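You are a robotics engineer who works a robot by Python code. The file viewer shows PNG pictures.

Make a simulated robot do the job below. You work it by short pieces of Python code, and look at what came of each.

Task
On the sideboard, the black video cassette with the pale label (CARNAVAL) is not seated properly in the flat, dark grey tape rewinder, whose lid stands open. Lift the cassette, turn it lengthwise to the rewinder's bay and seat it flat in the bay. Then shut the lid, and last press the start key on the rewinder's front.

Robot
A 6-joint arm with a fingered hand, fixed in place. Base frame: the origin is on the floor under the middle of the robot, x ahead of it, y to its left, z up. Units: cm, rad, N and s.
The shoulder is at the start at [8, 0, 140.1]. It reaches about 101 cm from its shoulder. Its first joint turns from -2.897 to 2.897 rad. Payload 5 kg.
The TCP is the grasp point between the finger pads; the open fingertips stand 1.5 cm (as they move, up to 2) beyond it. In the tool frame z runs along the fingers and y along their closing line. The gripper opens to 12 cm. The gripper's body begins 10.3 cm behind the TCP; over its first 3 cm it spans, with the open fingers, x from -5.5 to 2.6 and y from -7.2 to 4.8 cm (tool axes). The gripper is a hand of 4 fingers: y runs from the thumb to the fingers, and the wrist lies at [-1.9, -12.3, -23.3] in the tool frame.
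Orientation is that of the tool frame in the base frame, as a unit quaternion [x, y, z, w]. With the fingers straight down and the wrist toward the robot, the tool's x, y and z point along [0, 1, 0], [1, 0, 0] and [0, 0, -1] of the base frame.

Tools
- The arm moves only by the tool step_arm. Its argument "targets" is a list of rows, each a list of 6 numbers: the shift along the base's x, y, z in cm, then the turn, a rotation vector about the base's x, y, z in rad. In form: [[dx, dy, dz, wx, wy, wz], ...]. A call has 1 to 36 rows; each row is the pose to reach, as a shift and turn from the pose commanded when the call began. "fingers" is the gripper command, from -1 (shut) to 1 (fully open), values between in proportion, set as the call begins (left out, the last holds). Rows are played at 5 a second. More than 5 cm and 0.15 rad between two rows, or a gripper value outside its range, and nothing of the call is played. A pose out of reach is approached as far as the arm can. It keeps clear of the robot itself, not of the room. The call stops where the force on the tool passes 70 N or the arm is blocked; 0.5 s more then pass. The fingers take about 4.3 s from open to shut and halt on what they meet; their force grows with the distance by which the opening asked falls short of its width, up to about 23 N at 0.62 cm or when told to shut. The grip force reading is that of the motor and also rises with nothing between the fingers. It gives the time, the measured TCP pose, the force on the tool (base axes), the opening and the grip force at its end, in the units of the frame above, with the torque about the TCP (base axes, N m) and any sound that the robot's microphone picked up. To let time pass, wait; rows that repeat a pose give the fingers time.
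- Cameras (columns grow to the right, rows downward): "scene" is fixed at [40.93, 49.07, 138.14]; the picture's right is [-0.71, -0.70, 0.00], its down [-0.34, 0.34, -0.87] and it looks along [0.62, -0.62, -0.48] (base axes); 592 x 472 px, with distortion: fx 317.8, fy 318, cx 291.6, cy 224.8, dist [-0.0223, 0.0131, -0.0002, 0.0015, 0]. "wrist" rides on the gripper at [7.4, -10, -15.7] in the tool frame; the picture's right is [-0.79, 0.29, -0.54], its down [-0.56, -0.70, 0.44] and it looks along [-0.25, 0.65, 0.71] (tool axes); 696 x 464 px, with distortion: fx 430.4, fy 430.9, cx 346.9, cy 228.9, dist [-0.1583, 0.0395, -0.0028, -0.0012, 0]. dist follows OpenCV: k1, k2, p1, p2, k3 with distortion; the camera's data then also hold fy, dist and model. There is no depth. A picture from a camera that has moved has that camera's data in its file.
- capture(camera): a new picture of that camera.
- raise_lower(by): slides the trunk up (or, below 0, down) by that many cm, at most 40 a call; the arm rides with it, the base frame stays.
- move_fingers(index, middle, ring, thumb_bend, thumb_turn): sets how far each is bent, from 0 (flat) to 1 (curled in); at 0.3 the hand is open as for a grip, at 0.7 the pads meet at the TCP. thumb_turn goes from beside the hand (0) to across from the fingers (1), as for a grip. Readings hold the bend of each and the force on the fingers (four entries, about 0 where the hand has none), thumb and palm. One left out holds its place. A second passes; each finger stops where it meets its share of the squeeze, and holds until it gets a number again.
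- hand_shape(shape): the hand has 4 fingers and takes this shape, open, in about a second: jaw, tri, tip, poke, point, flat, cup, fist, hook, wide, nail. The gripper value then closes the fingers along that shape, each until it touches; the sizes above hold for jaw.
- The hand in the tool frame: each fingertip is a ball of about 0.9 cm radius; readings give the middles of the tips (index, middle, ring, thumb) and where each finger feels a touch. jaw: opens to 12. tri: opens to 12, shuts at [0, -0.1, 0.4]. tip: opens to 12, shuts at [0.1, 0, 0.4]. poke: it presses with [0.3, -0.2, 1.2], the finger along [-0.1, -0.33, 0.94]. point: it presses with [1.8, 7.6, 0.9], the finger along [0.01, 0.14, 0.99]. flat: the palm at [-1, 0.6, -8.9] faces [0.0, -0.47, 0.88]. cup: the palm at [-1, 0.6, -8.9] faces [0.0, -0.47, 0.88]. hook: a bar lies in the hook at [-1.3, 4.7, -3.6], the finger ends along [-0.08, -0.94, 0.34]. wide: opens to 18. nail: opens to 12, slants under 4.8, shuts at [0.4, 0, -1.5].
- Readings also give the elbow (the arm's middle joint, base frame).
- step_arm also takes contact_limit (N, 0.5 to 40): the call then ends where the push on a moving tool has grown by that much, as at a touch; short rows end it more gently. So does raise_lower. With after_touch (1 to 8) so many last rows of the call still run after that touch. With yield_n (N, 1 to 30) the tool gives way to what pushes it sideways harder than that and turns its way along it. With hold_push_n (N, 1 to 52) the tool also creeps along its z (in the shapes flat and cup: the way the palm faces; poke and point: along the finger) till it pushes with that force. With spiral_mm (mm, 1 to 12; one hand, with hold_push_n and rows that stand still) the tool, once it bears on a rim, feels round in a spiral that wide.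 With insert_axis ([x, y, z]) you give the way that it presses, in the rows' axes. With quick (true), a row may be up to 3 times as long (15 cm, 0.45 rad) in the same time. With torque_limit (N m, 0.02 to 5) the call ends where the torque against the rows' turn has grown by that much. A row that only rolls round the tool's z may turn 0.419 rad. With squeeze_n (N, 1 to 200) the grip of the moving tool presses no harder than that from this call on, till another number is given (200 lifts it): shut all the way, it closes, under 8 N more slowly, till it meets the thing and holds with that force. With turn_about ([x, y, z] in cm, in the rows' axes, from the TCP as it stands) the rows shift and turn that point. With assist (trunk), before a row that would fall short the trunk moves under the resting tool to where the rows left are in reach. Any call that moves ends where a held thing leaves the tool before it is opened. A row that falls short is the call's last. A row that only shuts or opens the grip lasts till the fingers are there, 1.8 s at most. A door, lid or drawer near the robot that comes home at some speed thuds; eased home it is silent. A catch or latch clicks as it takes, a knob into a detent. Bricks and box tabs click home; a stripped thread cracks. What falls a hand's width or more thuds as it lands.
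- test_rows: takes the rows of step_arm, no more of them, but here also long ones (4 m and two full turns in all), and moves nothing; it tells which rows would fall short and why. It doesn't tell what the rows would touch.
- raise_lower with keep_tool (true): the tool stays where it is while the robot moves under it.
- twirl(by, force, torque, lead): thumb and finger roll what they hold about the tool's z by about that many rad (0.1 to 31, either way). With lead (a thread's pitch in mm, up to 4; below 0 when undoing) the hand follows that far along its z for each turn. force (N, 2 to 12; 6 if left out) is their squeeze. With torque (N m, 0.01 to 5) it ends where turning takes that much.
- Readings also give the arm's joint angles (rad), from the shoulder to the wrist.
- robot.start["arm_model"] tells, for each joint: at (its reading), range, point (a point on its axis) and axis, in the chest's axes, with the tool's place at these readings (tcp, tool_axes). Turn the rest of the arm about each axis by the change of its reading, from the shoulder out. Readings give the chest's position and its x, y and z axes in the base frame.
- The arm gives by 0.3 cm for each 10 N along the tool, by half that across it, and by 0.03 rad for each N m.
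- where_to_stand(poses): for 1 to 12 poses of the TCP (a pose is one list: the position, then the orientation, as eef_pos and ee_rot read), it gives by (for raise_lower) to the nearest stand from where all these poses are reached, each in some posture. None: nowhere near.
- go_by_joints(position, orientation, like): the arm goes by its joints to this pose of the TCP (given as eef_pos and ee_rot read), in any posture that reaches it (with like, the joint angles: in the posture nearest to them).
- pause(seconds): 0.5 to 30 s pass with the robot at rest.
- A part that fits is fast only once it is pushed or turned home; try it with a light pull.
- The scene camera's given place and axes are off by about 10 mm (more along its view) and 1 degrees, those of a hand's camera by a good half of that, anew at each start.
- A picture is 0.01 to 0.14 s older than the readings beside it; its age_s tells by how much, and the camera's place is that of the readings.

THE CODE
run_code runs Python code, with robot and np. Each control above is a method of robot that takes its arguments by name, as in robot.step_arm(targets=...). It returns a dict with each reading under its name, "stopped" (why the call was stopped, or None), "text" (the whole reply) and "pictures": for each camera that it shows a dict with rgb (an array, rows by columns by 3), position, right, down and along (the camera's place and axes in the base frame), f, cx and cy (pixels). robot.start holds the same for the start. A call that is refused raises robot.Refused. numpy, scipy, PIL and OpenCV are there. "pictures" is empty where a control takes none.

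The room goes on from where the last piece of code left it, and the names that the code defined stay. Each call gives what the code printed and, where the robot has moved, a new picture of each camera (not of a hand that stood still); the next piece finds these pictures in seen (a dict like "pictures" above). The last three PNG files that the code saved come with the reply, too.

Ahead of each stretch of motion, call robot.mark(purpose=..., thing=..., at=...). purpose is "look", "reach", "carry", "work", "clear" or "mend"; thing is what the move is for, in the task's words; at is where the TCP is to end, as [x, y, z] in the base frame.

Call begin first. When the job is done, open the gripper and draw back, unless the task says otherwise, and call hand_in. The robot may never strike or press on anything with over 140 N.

Request:
begin()

```text
The code runs in /workdir/runs/start0.
time_s: 0.0
eef_pos: [71.66, -1.77, 119.83]
ee_rot: [0.708, 0.706, 0.001, 0.0]
force: [-1.0, -0.3, 0.4]
ft_torque: [0.02, 0.0, -0.01]
finger_gap: 11.96
gripper_force: 0.1
shape: jaw
bend: [0.3, 0.3, 0.3, 0.3, 0.97]
finger forces: [0.0, 0.0, 0.0, 0.0, 0.1, 0.1]
fingertips: [[0.85, 6.82, 0.38], [-1.39, 6.91, 0.48], [-3.63, 6.94, -0.02], [0.01, -6.83, 0.23]]
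joint angles: [0.073, 0.808, 0.0, 1.85, 0.049, -2.011, -0.037]
elbow: [40.12, -2.45, 114.89]
trunk travel left (down, up): [-68.0, 16.0]
chest position: [0.12, -0.11, 140.03]
chest axes: [[1.0, -0.0004, -0.0001], [0.0004, 1.0, 0.0], [0.0001, 0.0, 1.0]]
at 0 s; pictures: scene, wrist
```

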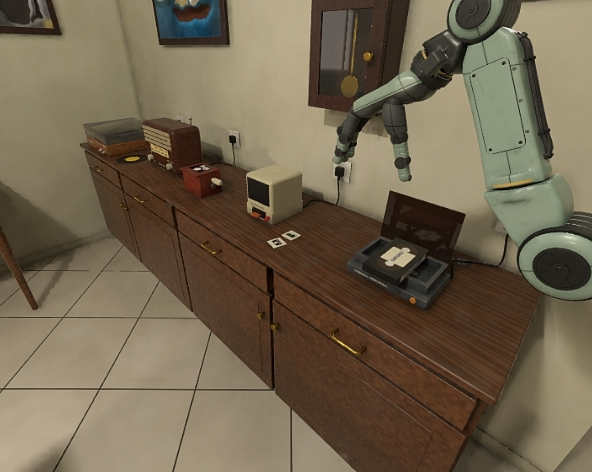

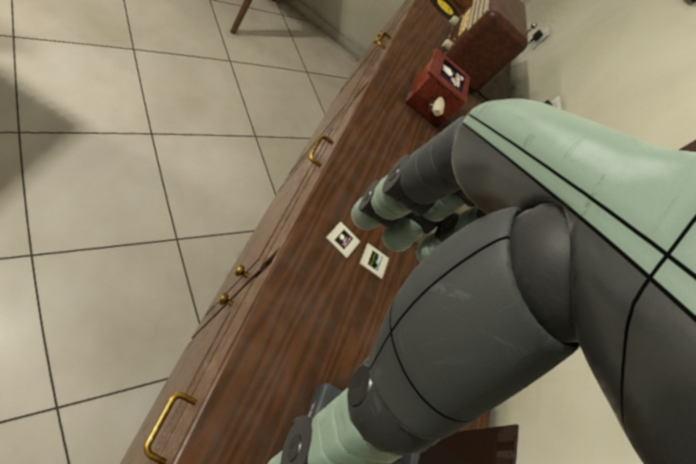

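```python
from PIL import Image
import cv2, json
s=robot.start
for k,v in s.items():
    if k not in('pictures','text'): print(k,v)
for c,p in s['pictures'].items():
    print(c,{k:v for k,v in p.items() if k!='rgb'})
def crop(p,box,sc,name):
    im=Image.fromarray(np.asarray(p['rgb']).astype(np.uint8)).crop(box)
    im=im.resize((im.width*sc,im.height*sc),Image.BICUBIC); im.save(name); return im
crop(s['pictures']['scene'],(330,175,490,325),6,'a.png')
crop(s['pictures']['scene'],(0,0,592,472),2,'b.png')
```

```text
stopped None
time_s 0.0
eef_pos [71.66, -1.77, 119.83]
ee_rot [0.708, 0.706, 0.001, 0.0]
force [-1.0, -0.3, 0.4]
ft_torque [0.02, 0.0, -0.01]
finger_gap 11.96
gripper_force 0.1
shape jaw
bend [0.3, 0.3, 0.3, 0.3, 0.97]
finger forces [0.0, 0.0, 0.0, 0.0, 0.1, 0.1]
fingertips [[0.85, 6.82, 0.38], [-1.39, 6.91, 0.48], [-3.63, 6.94, -0.02], [0.01, -6.83, 0.23]]
joint angles [0.073, 0.808, 0.0, 1.85, 0.049, -2.011, -0.037]
elbow [40.12, -2.45, 114.89]
trunk travel left (down, up) [-68.0, 16.0]
chest position [0.12, -0.11, 140.03]
chest axes [[1.0, -0.0004, -0.0001], [0.0004, 1.0, 0.0], [0.0001, 0.0, 1.0]]
arm_model {'at': [0.07295, 0.80826, 0.0, 1.85022, 0.04887, -2.0101, -0.03665], 'range': [[-2.86234, 2.86234], [-1.15192, 2.16421], [0.0, 0.0], [0.03491, 2.56563], [-2.86234, 2.86234], [-2.00713, 2.00713], [-3.00197, 3.00197]], 'point': [[7.98, 0.0, 10.51], [7.98, 0.0, 0.01], [16.79, -0.64, -8.43], [40.02, -2.34, -25.31], [48.47, -2.96, -17.47], [59.17, -3.74, 2.99], [63.41, -3.74, -2.58]], 'axis': [[0.0001, 0.0, -1.0], [-0.073, -0.9973, 0.0], [0.0, 0.0, 0.0], [-0.073, -0.9973, 0.0], [0.4631, -0.0339, 0.8857], [-0.0298, -0.9993, -0.0227], [0.6048, 0.0, -0.7964]], 'slides': [False, False, False, False, False, False, False], 'tcp': [71.55, -1.79, -20.26], 'tool_axes':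 [[0.0006, 1.0, 0.0005], [1.0, -0.0006, 0.0037], [0.0037, 0.0005, -1.0]]}
scene {'position': array([ 40.93,  49.07, 138.14]), 'right': array([-0.7093, -0.7049,  0.    ]), 'down': array([-0.3418,  0.3439, -0.8746]), 'along': array([ 0.6165, -0.6204, -0.4849]), 'f': 317.8, 'cx': 291.6, 'cy': 224.8, 'fy': 318.0, 'dist': array([-0.0223,  0.0131, -0.0002,  0.0015,  0.    ]), 'model': 'radial', 'age_s': 0.105}
wrist {'position': array([ 61.5 ,   5.52, 135.51]), 'right': array([ 0.2852, -0.7899,  0.5429]), 'down': array([-0.7003, -0.5585, -0.4447]), 'along': array([ 0.6544, -0.2534, -0.7124]), 'f': 430.4, 'cx': 346.9, 'cy': 228.9, 'fy': 430.9, 'dist': array([-0.1583,  0.0395, -0.0028, -0.0012,  0.    ]), 'model': 'radial', 'age_s': 0.122}
at 0 s; pictures: a.png, b.png
```

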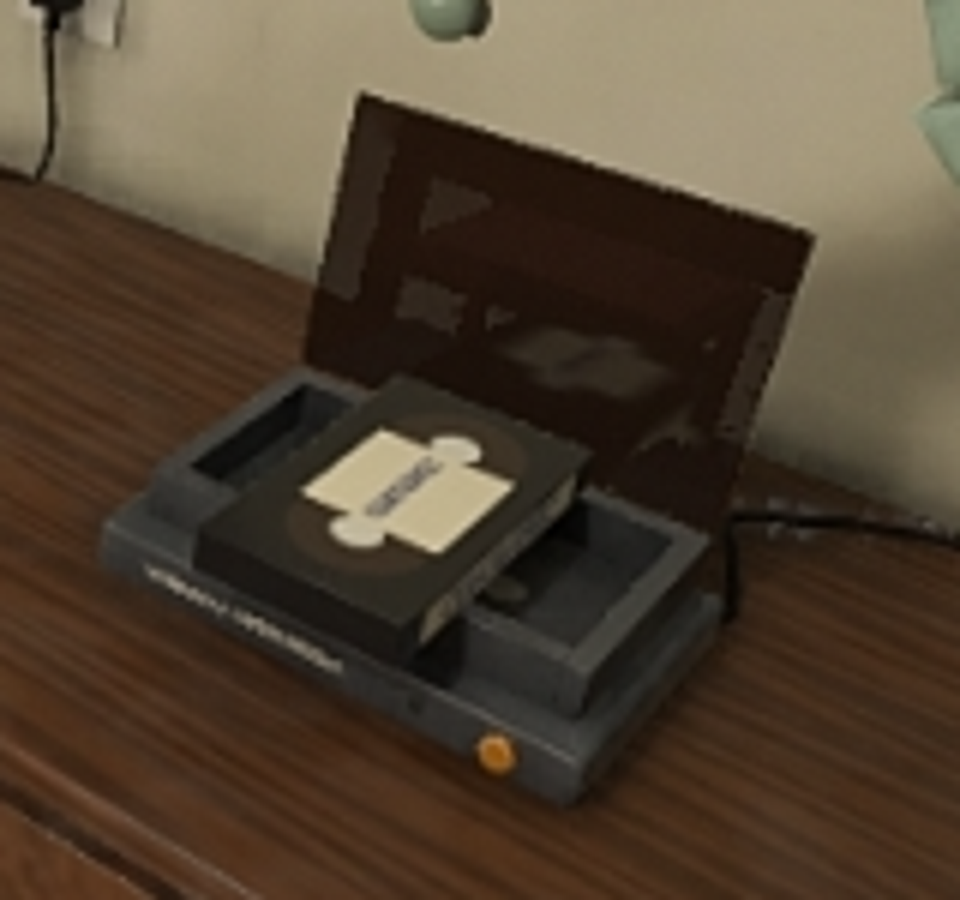

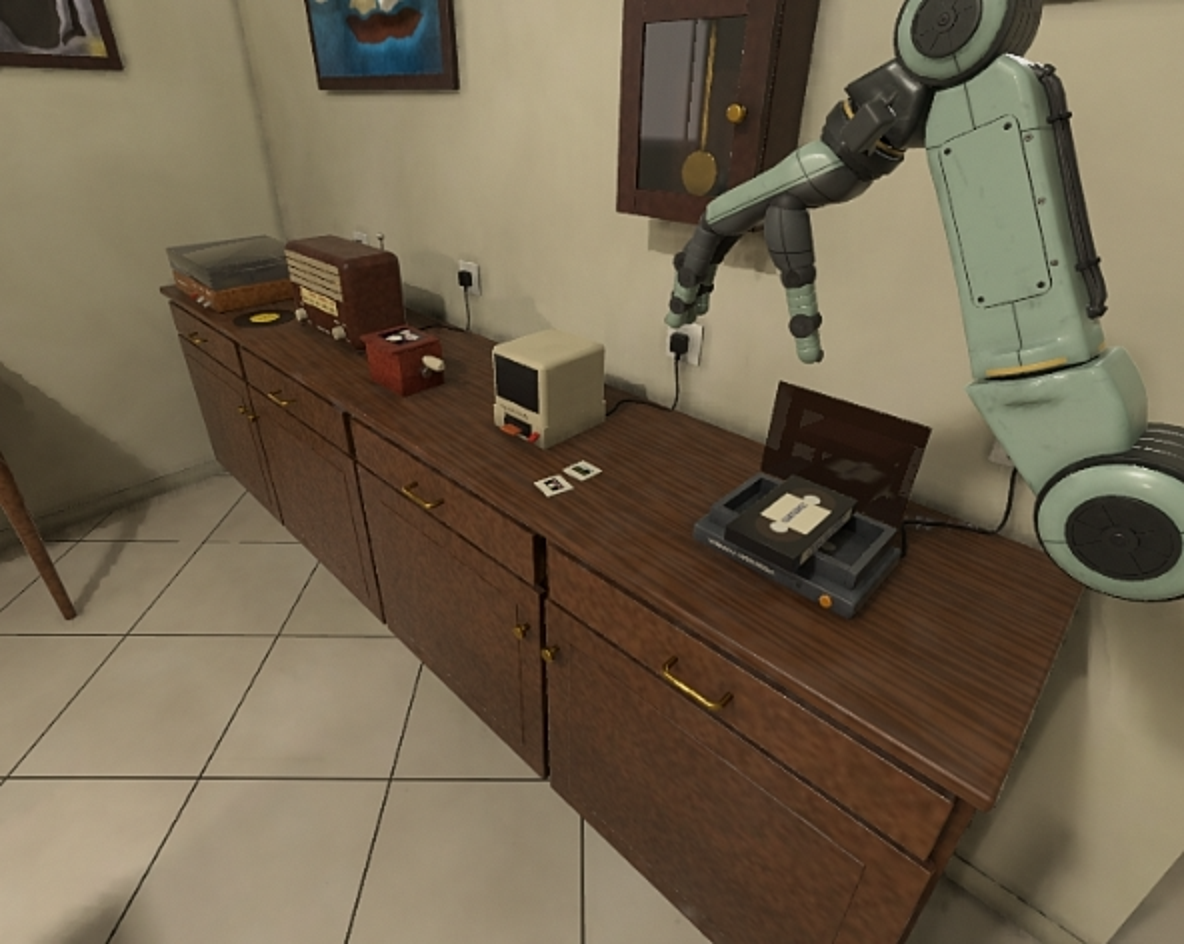

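```python
def ray(p,u,v):
    K=np.array([[p['f'],0,p['cx']],[0,p['fy'],p['cy']],[0,0,1]])
    n=cv2.undistortPointsIter(np.array([[[u,v]]],float),K,np.array(p['dist']),None,None,(3,100,1e-9))[0,0]
    d=n[0]*np.array(p['right'])+n[1]*np.array(p['down'])+np.array(p['along'])
    return np.array(p['position'],float),d/np.linalg.norm(d)
def onz(p,u,v,z):
    o,d=ray(p,u,v); return o+d*(z-o[2])/d[2]
def proj(p,X):
    X=np.atleast_2d(np.array(X,float))-np.array(p['position'])
    C=np.stack([X@np.array(p['right']),X@np.array(p['down']),X@np.array(p['along'])],1)
    K=np.array([[p['f'],0,p['cx']],[0,p['fy'],p['cy']],[0,0,1]])
    return cv2.projectPoints(C,np.zeros(3),np.zeros(3),K,np.array(p['dist']))[0][:,0]
def tri(obs):
    A=np.zeros((3,3));b=np.zeros(3);rs=[]
    for p,u,v in obs:
        o,d=ray(p,u,v);M=np.eye(3)-np.outer(d,d);A+=M;b+=M@o;rs.append((o,M))
    X=np.linalg.solve(A,b)
    return X.round(2),[round(float(np.linalg.norm(M@(X-o))),2) for o,M in rs]
def avg(cam,n=8):
    ps=[robot.capture(camera=cam)['pictures'][cam] for i in range(n)]
    p=dict(ps[-1]); p['rgb']=np.mean([np.asarray(q['rgb'],float) for q in ps],0); return p
def crop(p,box,sc,name,gamma=1.0,grid=0,pts=None):
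    a=np.asarray(p['rgb'],float)[box[1]:box[3],box[0]:box[2]]
    a=cv2.resize(a,None,fx=sc,fy=sc,interpolation=cv2.INTER_CUBIC)
    a=(255*(np.clip(a,0,255)/255)**gamma).astype(np.uint8).copy()
    if grid:
        for u in range((box[0]//grid+1)*grid,box[2],grid):
            x=int((u-box[0]+.5)*sc); cv2.line(a,(x,0),(x,8),(0,255,255),1); cv2.putText(a,str(u),(x-12,20),0,.4,(0,255,255),1)
            for v in range((box[1]//grid+1)*grid,box[3],grid):
                y=int((v-box[1]+.5)*sc); cv2.circle(a,(x,y),1,(0,255,255),-1)
        for v in range((box[1]//grid+1)*grid,box[3],grid):
            y=int((v-box[1]+.5)*sc); cv2.putText(a,str(v),(2,y+4),0,.4,(0,255,255),1)
    if pts is not None:
        for poly in pts:
            q=((np.array(poly)-np.array(box[:2])+.5)*sc).round().astype(np.int32)
            if len(q)==1: cv2.circle(a,tuple(int(t) for t in q[0]),3,(255,0,0),1)
            else: cv2.polylines(a,[q],False,(0,255,0),1,cv2.LINE_AA)
    Image.fromarray(a).save(name)
S0=avg('scene');W0=avg('wrist')
crop(S0,(250,215,330,345),8,'a.png',.8,10)
crop(W0,(200,200,410,320),5,'b.png',.8,10)
crop(S0,(340,180,475,320),8,'c.png',.6,10)
```

```text
at 0 s; pictures: a.png, b.png, c.png
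```

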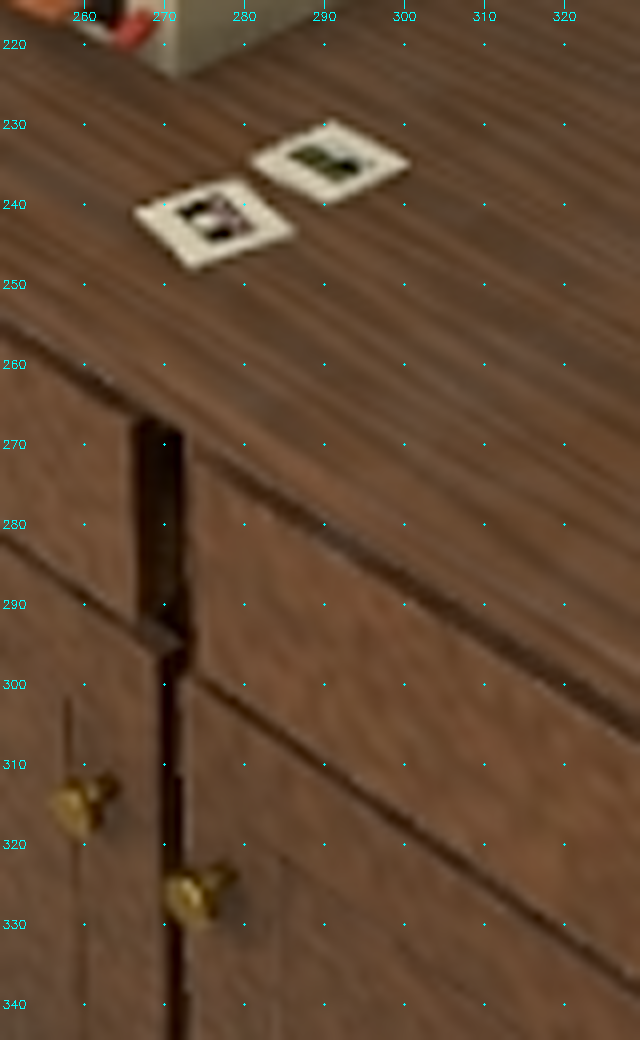

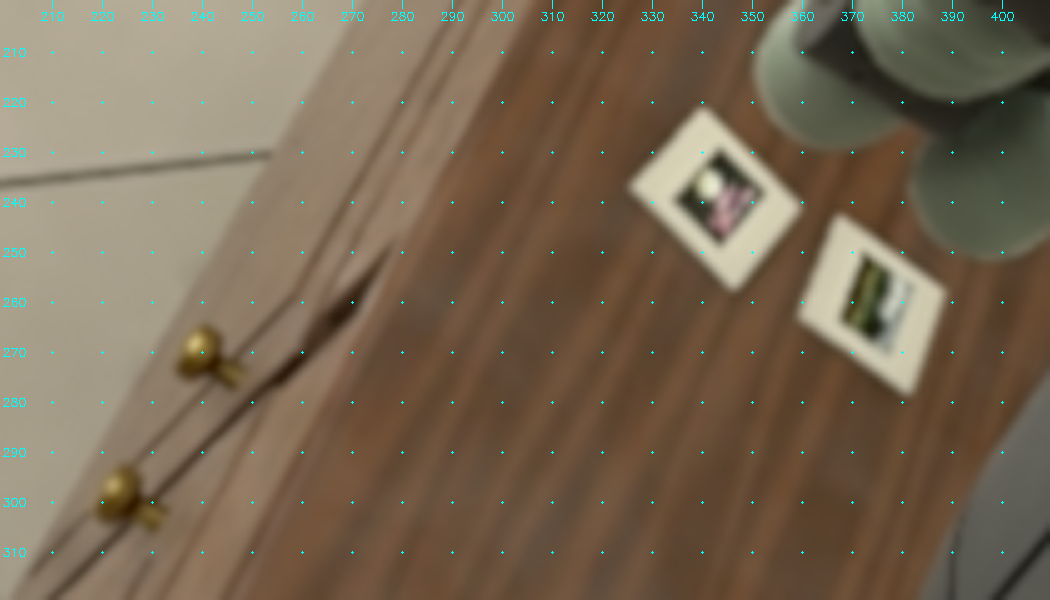

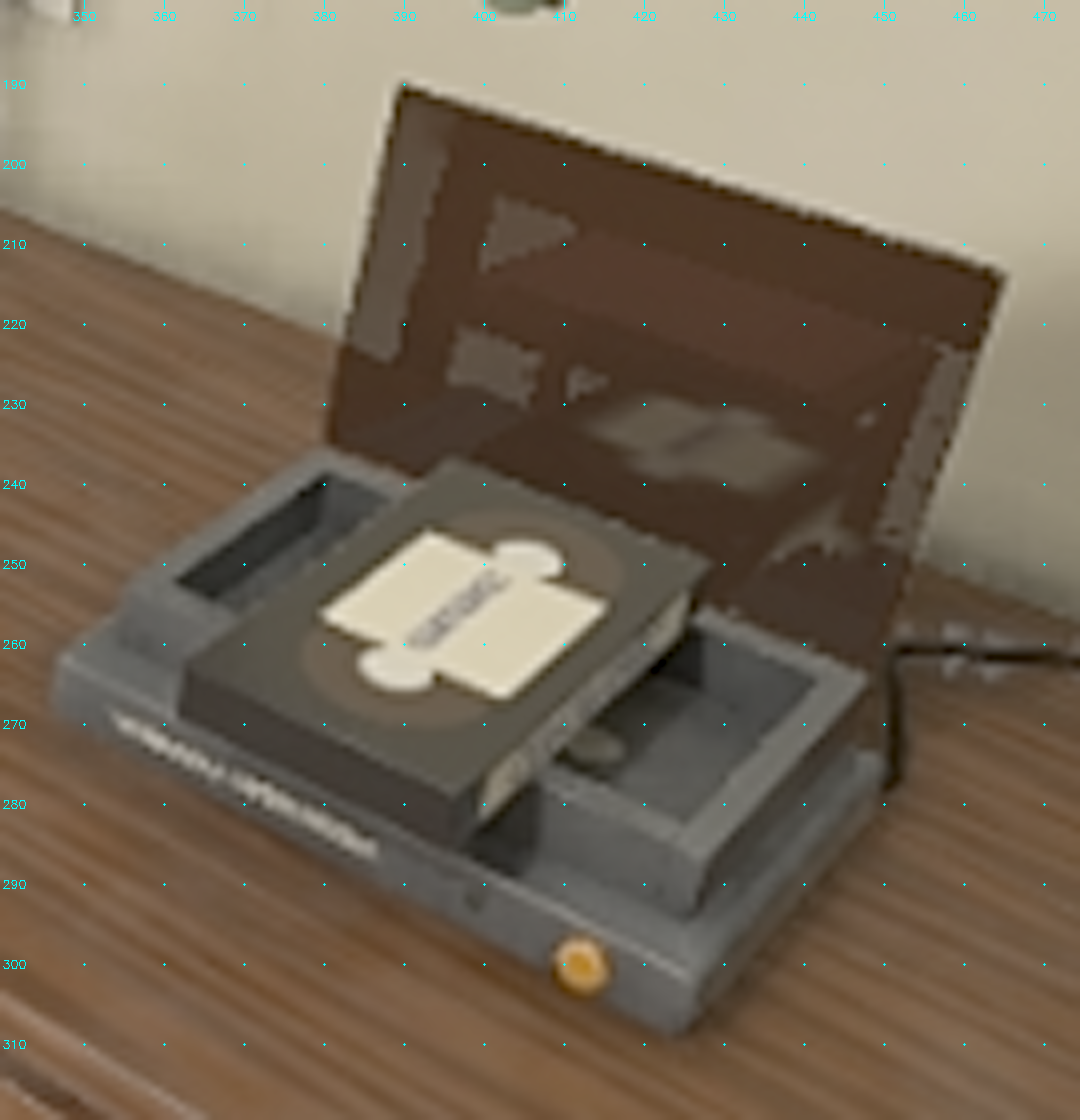

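```python
print(tri([(S0,276.2,242),(W0,342.7,239)]))
print(tri([(S0,290.8,234.8),(W0,374,260.3)]))
print(tri([(S0,259.3,315.8),(W0,239.5,270)]))
print(tri([(S0,273.3,326.7),(W0,223.3,298.3)]))
for z in (85,88,90,92,94,96,98):
    c=[onz(S0,*q,z) for q in [(362.8,263.3),(395.8,236.8),(428.3,249.7),(397.8,279.3)]]
    print(z,np.round(c,1).tolist(),[round(np.linalg.norm(c[i]-c[(i+1)%4]),2) for i in range(4)])
for z in (85,88,90):
    c=[onz(S0,*q,z) for q in [(266,241),(278.5,236.3),(286.5,243.3),(273.5,248.2)]]
    print(z,np.round(c,1).tolist(),[round(np.linalg.norm(c[i]-c[(i+1)%4]),2) for i in range(4)])
    c=[onz(W0,*q,z) for q in [(340,220.5),(360,241.3),(346.3,258),(325,237)]]
    print(z,np.round(c,1).tolist(),[round(np.linalg.norm(c[i]-c[(i+1)%4]),2) for i in range(4)])
crop(W0,(280,360,540,464),4,'b.png',.6,10)
```

```text
(array([111.83, -14.82,  78.18]), [0.25, 0.25])
(array([112.12, -22.36,  77.88]), [0.19, 0.19])
(array([111.05,  -4.69,  50.28]), [0.36, 0.36])
(array([102.97,  -4.59,  50.67]), [0.47, 0.47])
85 [[78.4, -17.2, 85.0], [79.0, -37.0, 85.0], [68.2, -37.1, 85.0], [67.7, -17.6, 85.0]] [np.float64(19.8), np.float64(10.78), np.float64(19.42), np.float64(10.62)]
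88 [[76.2, -13.4, 88.0], [76.8, -32.1, 88.0], [66.7, -32.2, 88.0], [66.2, -13.9, 88.0]] [np.float64(18.68), np.float64(10.18), np.float64(18.33), np.float64(10.02)]
90 [[74.8, -11.0, 90.0], [75.4, -28.9, 90.0], [65.6, -28.9, 90.0], [65.2, -11.4, 90.0]] [np.float64(17.94), np.float64(9.77), np.float64(17.6), np.float64(9.62)]
92 [[73.4, -8.5, 92.0], [74.0, -25.6, 92.0], [64.6, -25.7, 92.0], [64.2, -8.8, 92.0]] [np.float64(17.19), np.float64(9.36), np.float64(16.86), np.float64(9.22)]
94 [[72.0, -6.0, 94.0], [72.5, -22.4, 94.0], [63.6, -22.5, 94.0], [63.2, -6.3, 94.0]] [np.float64(16.45), np.float64(8.96), np.float64(16.13), np.float64(8.82)]
96 [[70.6, -3.5, 96.0], [71.1, -19.2, 96.0], [62.5, -19.2, 96.0], [62.2, -3.8, 96.0]] [np.float64(15.7), np.float64(8.55), np.float64(15.4), np.float64(8.42)]
98 [[69.2, -1.0, 98.0], [69.7, -15.9, 98.0], [61.5, -16.0, 98.0], [61.2, -1.3, 98.0]] [np.float64(14.96), np.float64(8.15), np.float64(14.67), np.float64(8.02)]
85 [[106.8, -5.7, 85.0], [106.1, -10.5, 85.0], [101.2, -9.4, 85.0], [102.0, -4.6, 85.0]] [np.float64(4.8), np.float64(4.99), np.float64(4.81), np.float64(4.87)]
85 [[108.5, -10.8, 85.0], [107.3, -15.4, 85.0], [102.7, -14.2, 85.0], [103.8, -9.6, 85.0]] [np.float64(4.78), np.float64(4.75), np.float64(4.74), np.float64(4.89)]
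88 [[103.1, -2.6, 88.0], [102.4, -7.1, 88.0], [97.8, -6.1, 88.0], [98.6, -1.6, 88.0]] [np.float64(4.53), np.float64(4.71), np.float64(4.54), np.float64(4.6)]
88 [[105.7, -9.8, 88.0], [104.6, -14.2, 88.0], [100.3, -13.0, 88.0], [101.3, -8.7, 88.0]] [np.float64(4.5), np.float64(4.47), np.float64(4.46), np.float64(4.6)]
90 [[100.6, -0.6, 90.0], [100.0, -4.9, 90.0], [95.6, -3.9, 90.0], [96.3, 0.4, 90.0]] [np.float64(4.35), np.float64(4.52), np.float64(4.36), np.float64(4.42)]
90 [[103.9, -9.2, 90.0], [102.8, -13.3, 90.0], [98.6, -12.2, 90.0], [99.6, -8.1, 90.0]] [np.float64(4.31), np.float64(4.28), np.float64(4.27), np.float64(4.41)]
at 0 s; pictures: b.png
```

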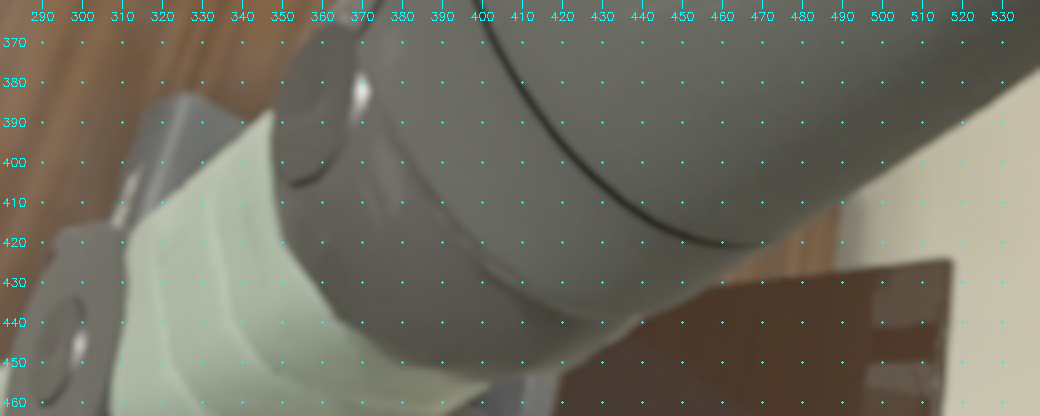

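```python
print('lid corner',tri([(S0,389.3,189.7),(W0,517.5,424)]))
print('body corner',tri([(S0,346.8,261.3),(W0,326,383)]))
for z in (84,85):
    print('z',z)
    for n,q in dict(rimFL=(354.5,253.8),rimBL=(379.5,234.7),rimBR=(448,264.2),rimFR=(426.3,286.7),inFL=(361,252.2),inBL=(380.3,238.6),inBR=(441.5,265.3),inFR=(424.3,282.3),casBotFL=(361.8,269),casBotFR=(396.7,285.8),notchFR=(407,278),notchBR=(427.3,258)).items():
        print(n,onz(S0,*q,z).round(2))
for z in (81.5,82.5):
    print('z',z)
    for n,q in dict(deckFL=(346.5,261.3),deckFR=(426.3,302),deckBR=(450.5,274.5),rimbotFR=(426,293.5),rimbotFL=(354.3,259),spindle=(413.5,272.5)).items():
        print(n,onz(S0,*q,z).round(2))
for z in (78,79):
    for n,q in dict(botFL=(346,268),botFR=(424.7,309.3)).items():
        print(n,onz(S0,*q,z).round(2))
print(robot.start['text'])
```

```text
lid corner (array([ 84.57, -39.21,  99.03]), [0.3, 0.3])
body corner (array([ 84.99, -19.71,  80.95]), [0.29, 0.29])
z 84
rimFL [ 83.58 -20.78  84.  ]
rimBL [ 84.23 -36.    84.  ]
rimBR [ 61.36 -35.33  84.  ]
rimFR [ 61.44 -21.34  84.  ]
inFL [ 82.68 -22.89  84.  ]
inBL [ 82.72 -34.    84.  ]
inBR [ 62.47 -33.48  84.  ]
inFR [ 62.61 -22.69  84.  ]
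casBotFL [ 77.72 -15.94  84.  ]
casBotFR [ 67.12 -16.24  84.  ]
notchFR [ 66.75 -21.14  84.  ]
notchBR [ 66.97 -34.13  84.  ]
z 85
rimFL [ 82.8  -19.49  85.  ]
rimBL [ 83.43 -34.43  85.  ]
rimBR [ 60.98 -33.77  85.  ]
rimFR [ 61.06 -20.03  85.  ]
inFL [ 81.91 -21.56  85.  ]
inBL [ 81.94 -32.46  85.  ]
inBR [ 62.07 -31.95  85.  ]
inFR [ 62.21 -21.37  85.  ]
casBotFL [ 77.04 -14.74  85.  ]
casBotFR [ 66.63 -15.03  85.  ]
notchFR [ 66.27 -19.85  85.  ]
notchBR [ 66.49 -32.6   85.  ]
z 81.5
deckFL [ 84.93 -18.93  81.5 ]
deckFR [ 59.74 -18.78  81.5 ]
deckBR [ 59.79 -34.68  81.5 ]
rimbotFR [ 61.23 -21.86  81.5 ]
rimbotFL [ 83.95 -21.6   81.5 ]
spindle [ 67.81 -28.07  81.5 ]
z 82.5
deckFL [ 84.15 -17.72  82.5 ]
deckFR [ 59.41 -17.58  82.5 ]
deckBR [ 59.46 -33.2   82.5 ]
rimbotFR [ 60.87 -20.61  82.5 ]
rimbotFL [ 83.19 -20.36  82.5 ]
spindle [ 67.34 -26.71  82.5 ]
botFL [ 85.61 -20.09  78.  ]
botFR [ 59.98 -19.99  78.  ]
botFL [ 84.87 -18.94  79.  ]
botFR [ 59.66 -18.84  79.  ]
time_s: 0.0
eef_pos: [71.66, -1.77, 119.83]
ee_rot: [0.708, 0.706, 0.001, 0.0]
force: [-1.0, -0.3, 0.4]
ft_torque: [0.02, 0.0, -0.01]
finger_gap: 11.96
gripper_force: 0.1
shape: jaw
bend: [0.3, 0.3, 0.3, 0.3, 0.97]
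finger forces: [0.0, 0.0, 0.0, 0.0, 0.1, 0.1]
fingertips: [[0.85, 6.82, 0.38], [-1.39, 6.91, 0.48], [-3.63, 6.94, -0.02], [0.01, -6.83, 0.23]]
joint angles: [0.073, 0.808, 0.0, 1.85, 0.049, -2.011, -0.037]
elbow: [40.12, -2.45, 114.89]
trunk travel left (down, up): [-68.0, 16.0]
chest position: [0.12, -0.11, 140.03]
chest axes: [[1.0, -0.0004, -0.0001], [0.0004, 1.0, 0.0], [0.0001, 0.0, 1.0]]
at 0 s; pictures: none, as the robot has not moved
```

```python
from scipy.spatial.transform import Rotation as Rot, Slerp
def T(r): return np.array(r['eef_pos'],float),Rot.from_quat(r['ee_rot'])
def tips(r):
    p,R=T(r); return p+R.apply(np.array(r['fingertips']))
tp=tips(s);print(tp)
def circ(p,X,r=.9):
    d=X-np.array(p['position']);d/=np.linalg.norm(d);a=np.cross(d,[0.1,0.2,1]);a/=np.linalg.norm(a);b=np.cross(d,a)
    return proj(p,[X+r*(np.cos(t)*a+np.sin(t)*b) for t in np.linspace(0,2*np.pi,25)])
crop(S0,(320,120,430,195),9,'a.png',.7,10,[circ(S0,x) for x in tp])
crop(W0,(330,150,490,290),6,'b.png',.7,10,[circ(W0,x) for x in tp[:3]])
r=robot.test_rows(targets=[[0,-20,-18,0,0,0],[0,-21,-33,0,0,0],[0,-21,-28,0,0,-.8],[.8,-26,-30,0,0,-1.57],[.8,-26,-37,0,0,-1.57]])
print(r['text'])
for q in [(250,252),(330,305),(498,400),(543,285),(340,205),(380,221),(470,255)]:
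    print(q,onz(S0,*q,78).round(1))
```

```text
[[ 78.4829078   -0.93876708 119.46083744]
 [ 78.56671462  -3.17886932 119.35779197]
 [ 78.58967188  -5.41964923 119.85466055]
 [ 64.83038822  -1.74034734 119.59036778]]
every row is in reach
fingertips at the last pose, as now bent (base frame): [[73.2, -34.6, 82.4], [71.0, -34.7, 82.3], [68.8, -34.7, 82.8], [72.4, -20.9, 82.6]]
(250, 252) [114.   -4.5  78. ]
(330, 305) [78.8 -3.7 78. ]
(498, 400) [38.7 -6.1 78. ]
(543, 285) [ 39.7 -53.9  78. ]
(340, 205) [114.9 -55.6  78. ]
(380, 221) [ 94.6 -55.   78. ]
(470, 255) [ 60.4 -55.1  78. ]
at 0 s; pictures: scene, wrist, a.png, b.png
```

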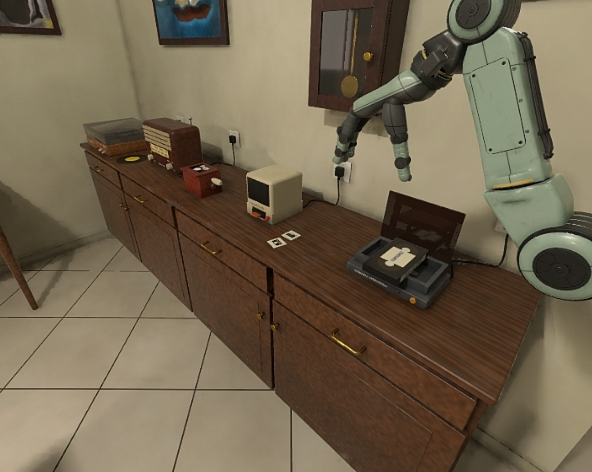

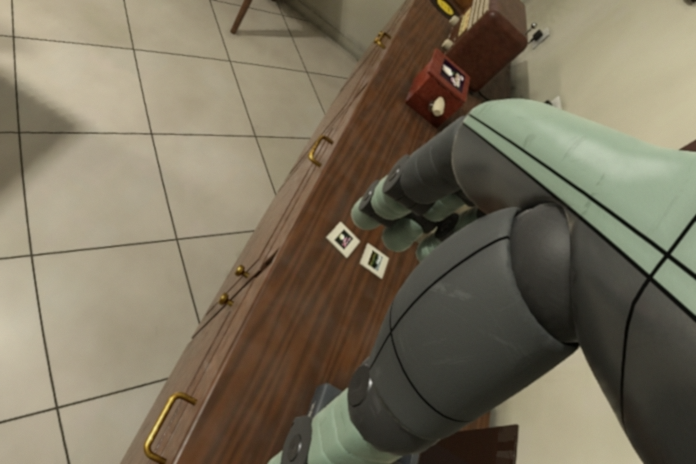

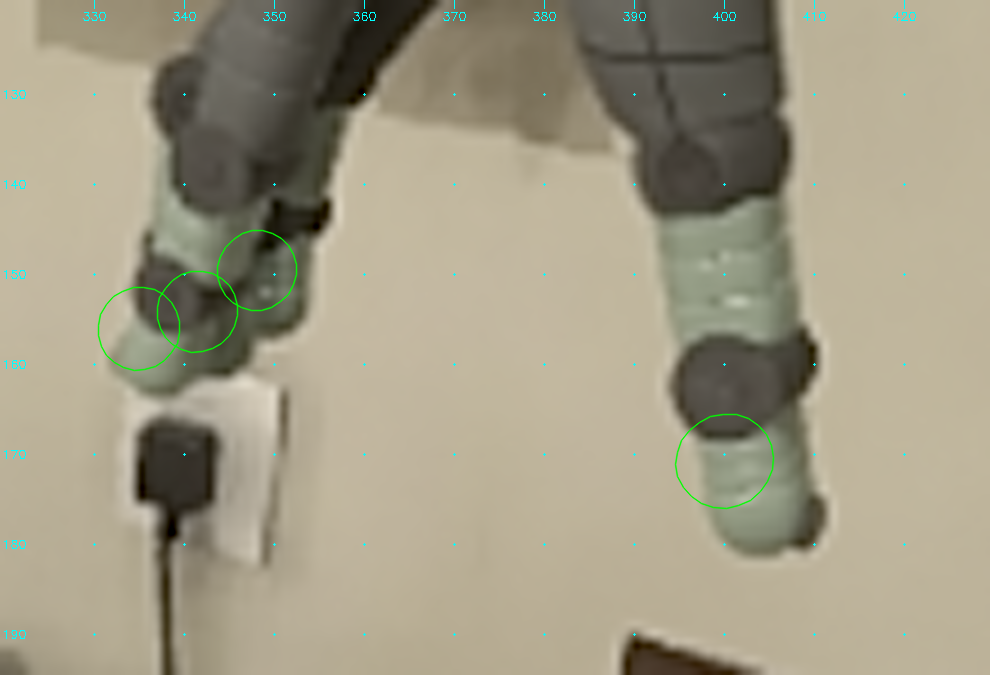

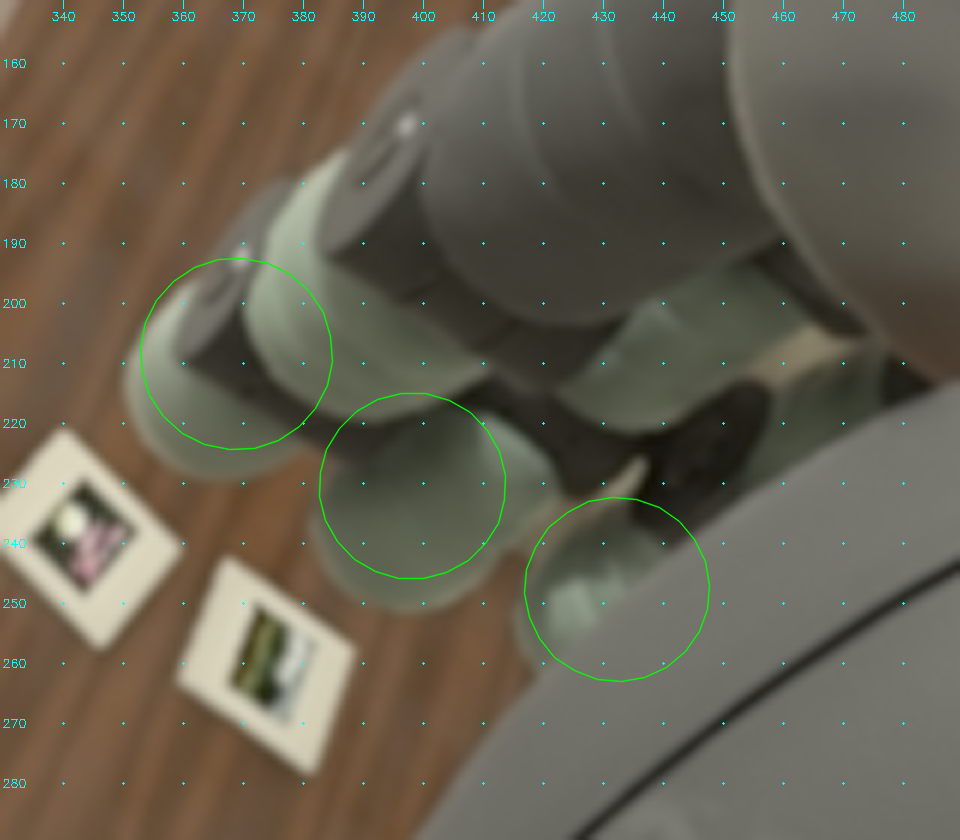

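```python
R0=Rot.from_matrix(np.array([[0,1,0],[1,0,0],[0,0,-1.]]).T)
cmd=[np.array(s['eef_pos'],float),Rot.from_quat(s['ee_rot'])]
log=[]
def show(r):
    print({k:r[k] for k in r if k not in('pictures','text','chest axes','arm_model')})
def rows_of(poses):
    return [[*map(float,np.array(p)-cmd[0]),*map(float,(R*cmd[1].inv()).as_rotvec())] for p,R in poses]
def line(p0,Ra,p1,Rb,step=3.,astep=.11,ease=True,n=None):
    p0=np.array(p0,float);p1=np.array(p1,float)
    a=(Rb*Ra.inv()).as_rotvec()
    k=1.5 if ease else 1
    if n is None: n=max(1,int(np.ceil(k*max(np.linalg.norm(p1-p0)/step,np.linalg.norm(a)/astep))))
    ts=np.arange(1,n+1)/n
    if ease: ts=ts*ts*(3-2*ts)
    return [(p0+(p1-p0)*t,Rot.from_rotvec(a*t)*Ra) for t in ts]
def play(poses,**kw):
    global last
    r=robot.step_arm(targets=rows_of(poses),**kw)
    if r['stopped'] or 'yield_n' in kw or 'hold_push_n' in kw:
        cmd[0],cmd[1]=T(r)
    else:
        cmd[0],cmd[1]=np.array(poses[-1][0],float),poses[-1][1]
    last=r;log.append(r);print(r['text']);return r
robot.mark(purpose='reach',thing='black video cassette (CARNAVAL)',at=[72,-22,99])
r=play(line(*cmd,[72,-22,99],R0,step=4))
S1=avg('scene');W1=avg('wrist');r1=r
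crop(W1,(0,0,696,464),2,'a.png',.7,20)
crop(S1,(330,170,475,320),7,'b.png',.7,10,[circ(S1,x) for x in tips(r)])
```

```text
time_s: 2.6
eef_pos: [71.83, -21.93, 99.02]
ee_rot: [0.707, 0.707, 0.001, -0.001]
force: [0.8, -0.4, -0.3]
ft_torque: [0.01, -0.01, -0.02]
finger_gap: 11.96
gripper_force: 0.0
shape: jaw
bend: [0.3, 0.3, 0.3, 0.3, 0.97]
finger forces: [0.0, 0.0, 0.0, 0.1, 0.0, 0.1]
fingertips: [[0.85, 6.82, 0.38], [-1.39, 6.91, 0.48], [-3.63, 6.94, -0.02], [0.01, -7.01, 0.22]]
joint angles: [0.435, 0.579, 0.0, 1.531, 0.26, -1.511, -0.368]
elbow: [30.94, -10.91, 108.1]
joints allow a turn about the tool's z of: [2.443, -1.396]
trunk travel left (down, up): [-68.0, 16.0]
chest position: [0.11, -0.13, 140.03]
chest axes: [[1.0, 0.0, -0.0001], [0.0, 1.0, 0.0002], [0.0001, -0.0002, 1.0]]
at 3 s; pictures: scene, wrist, a.png, b.png
```

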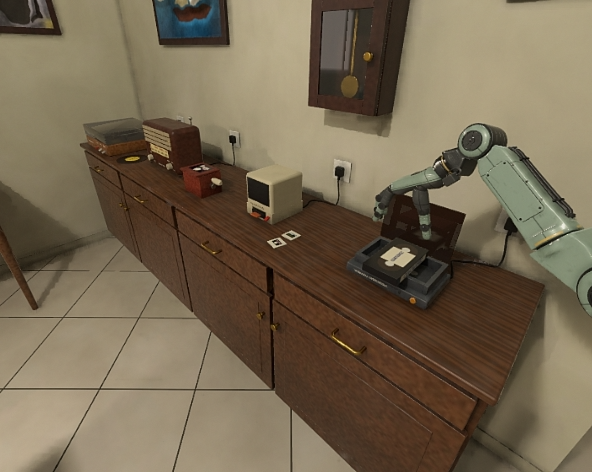

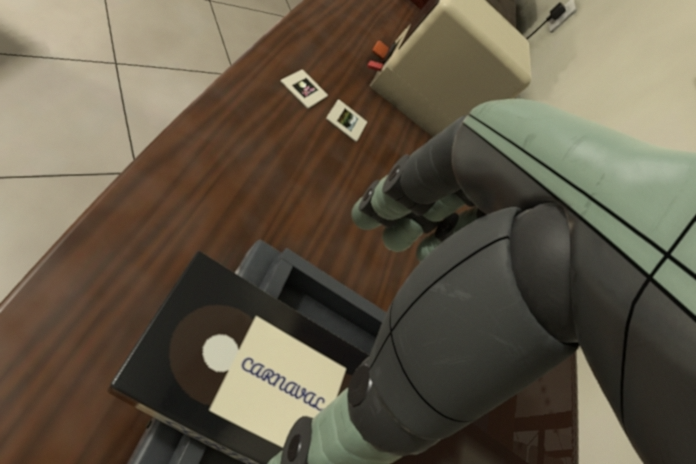

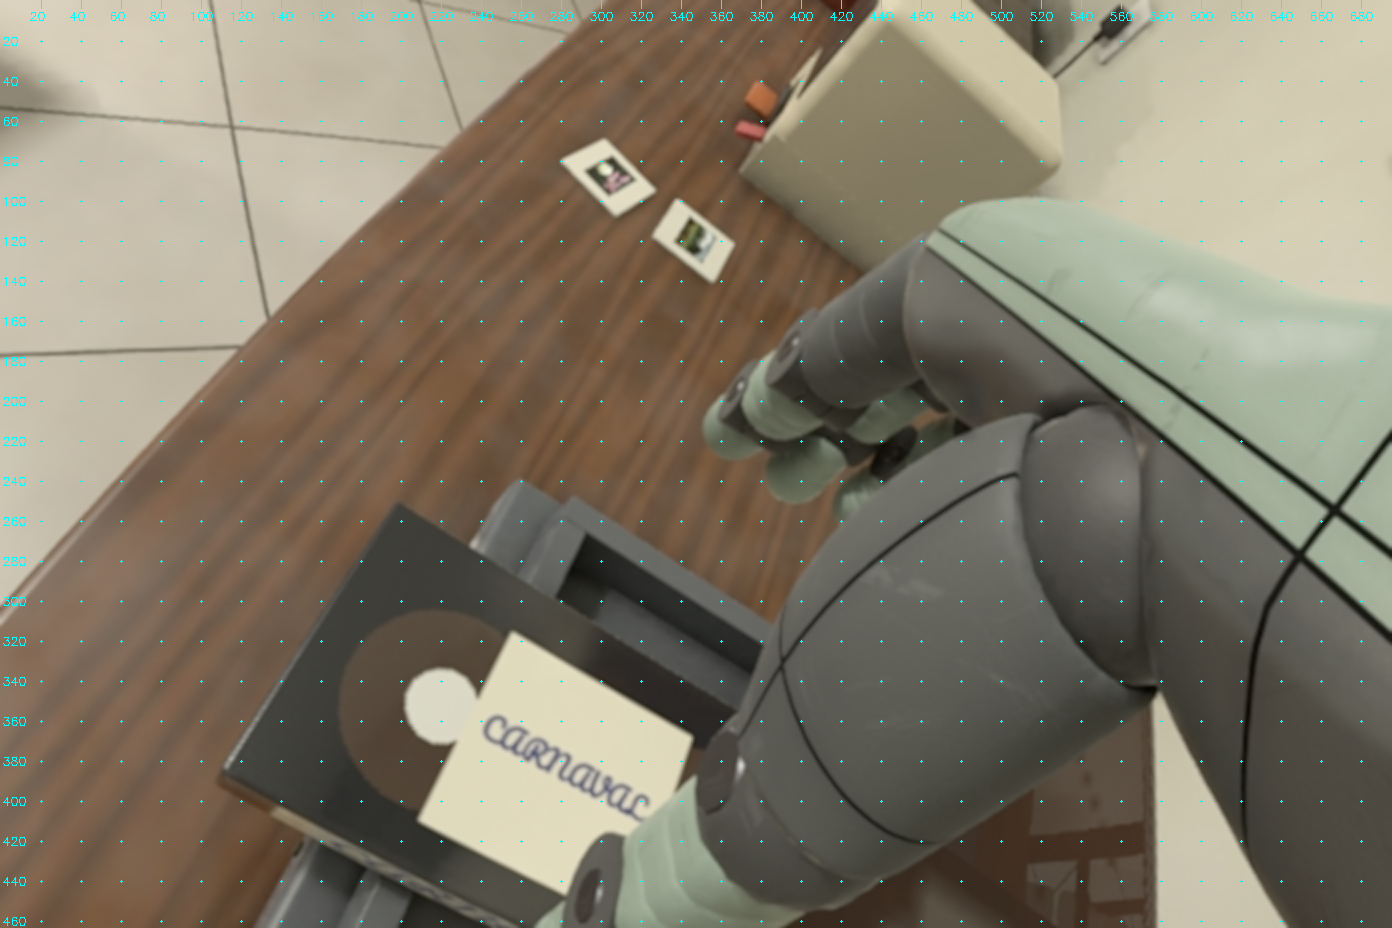

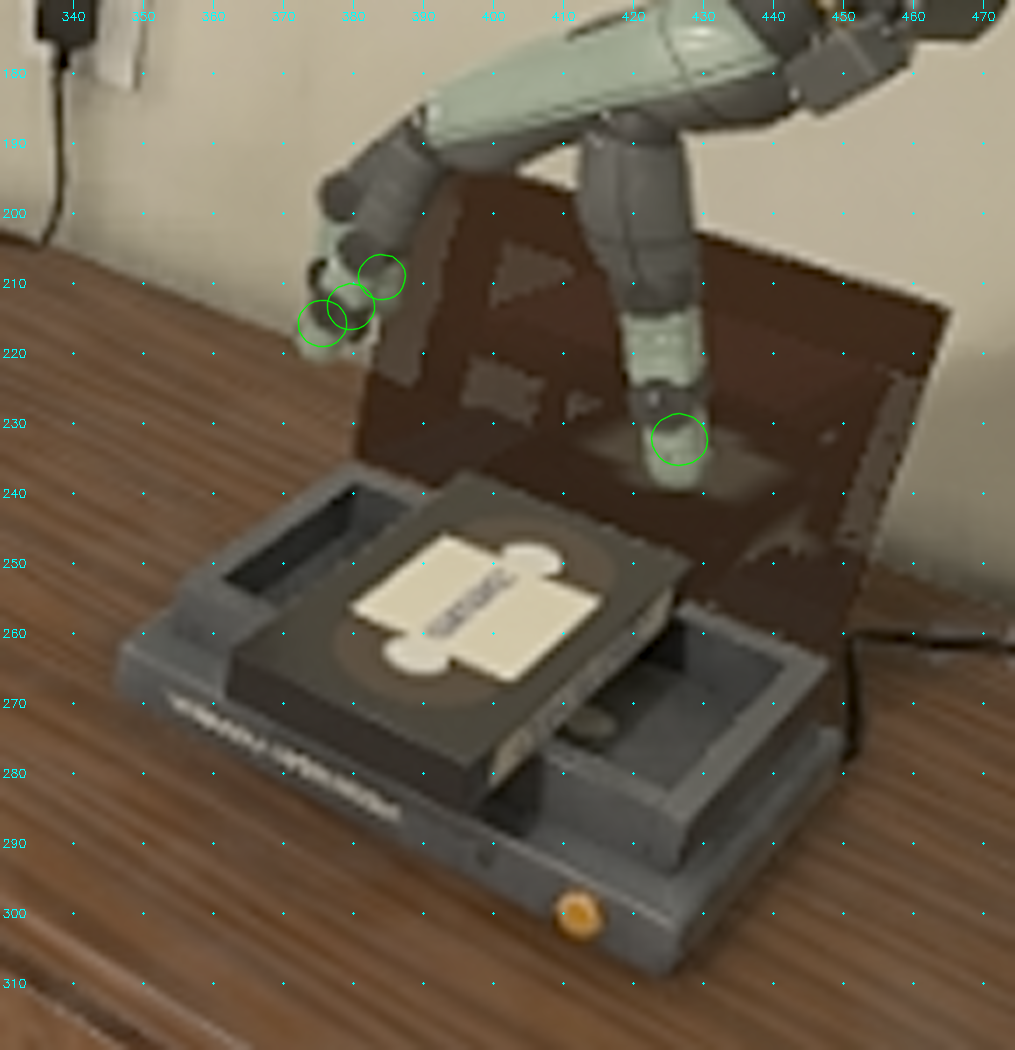

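```python
crop(W1,(100,230,400,464),4,'a.png',.55,10)
crop(W1,(270,30,410,150),7,'b.png',.8,10)
crop(S0,(355,230,435,292),14,'c.png',.6,5)
```

```text
at 3 s; pictures: a.png, b.png, c.png
```

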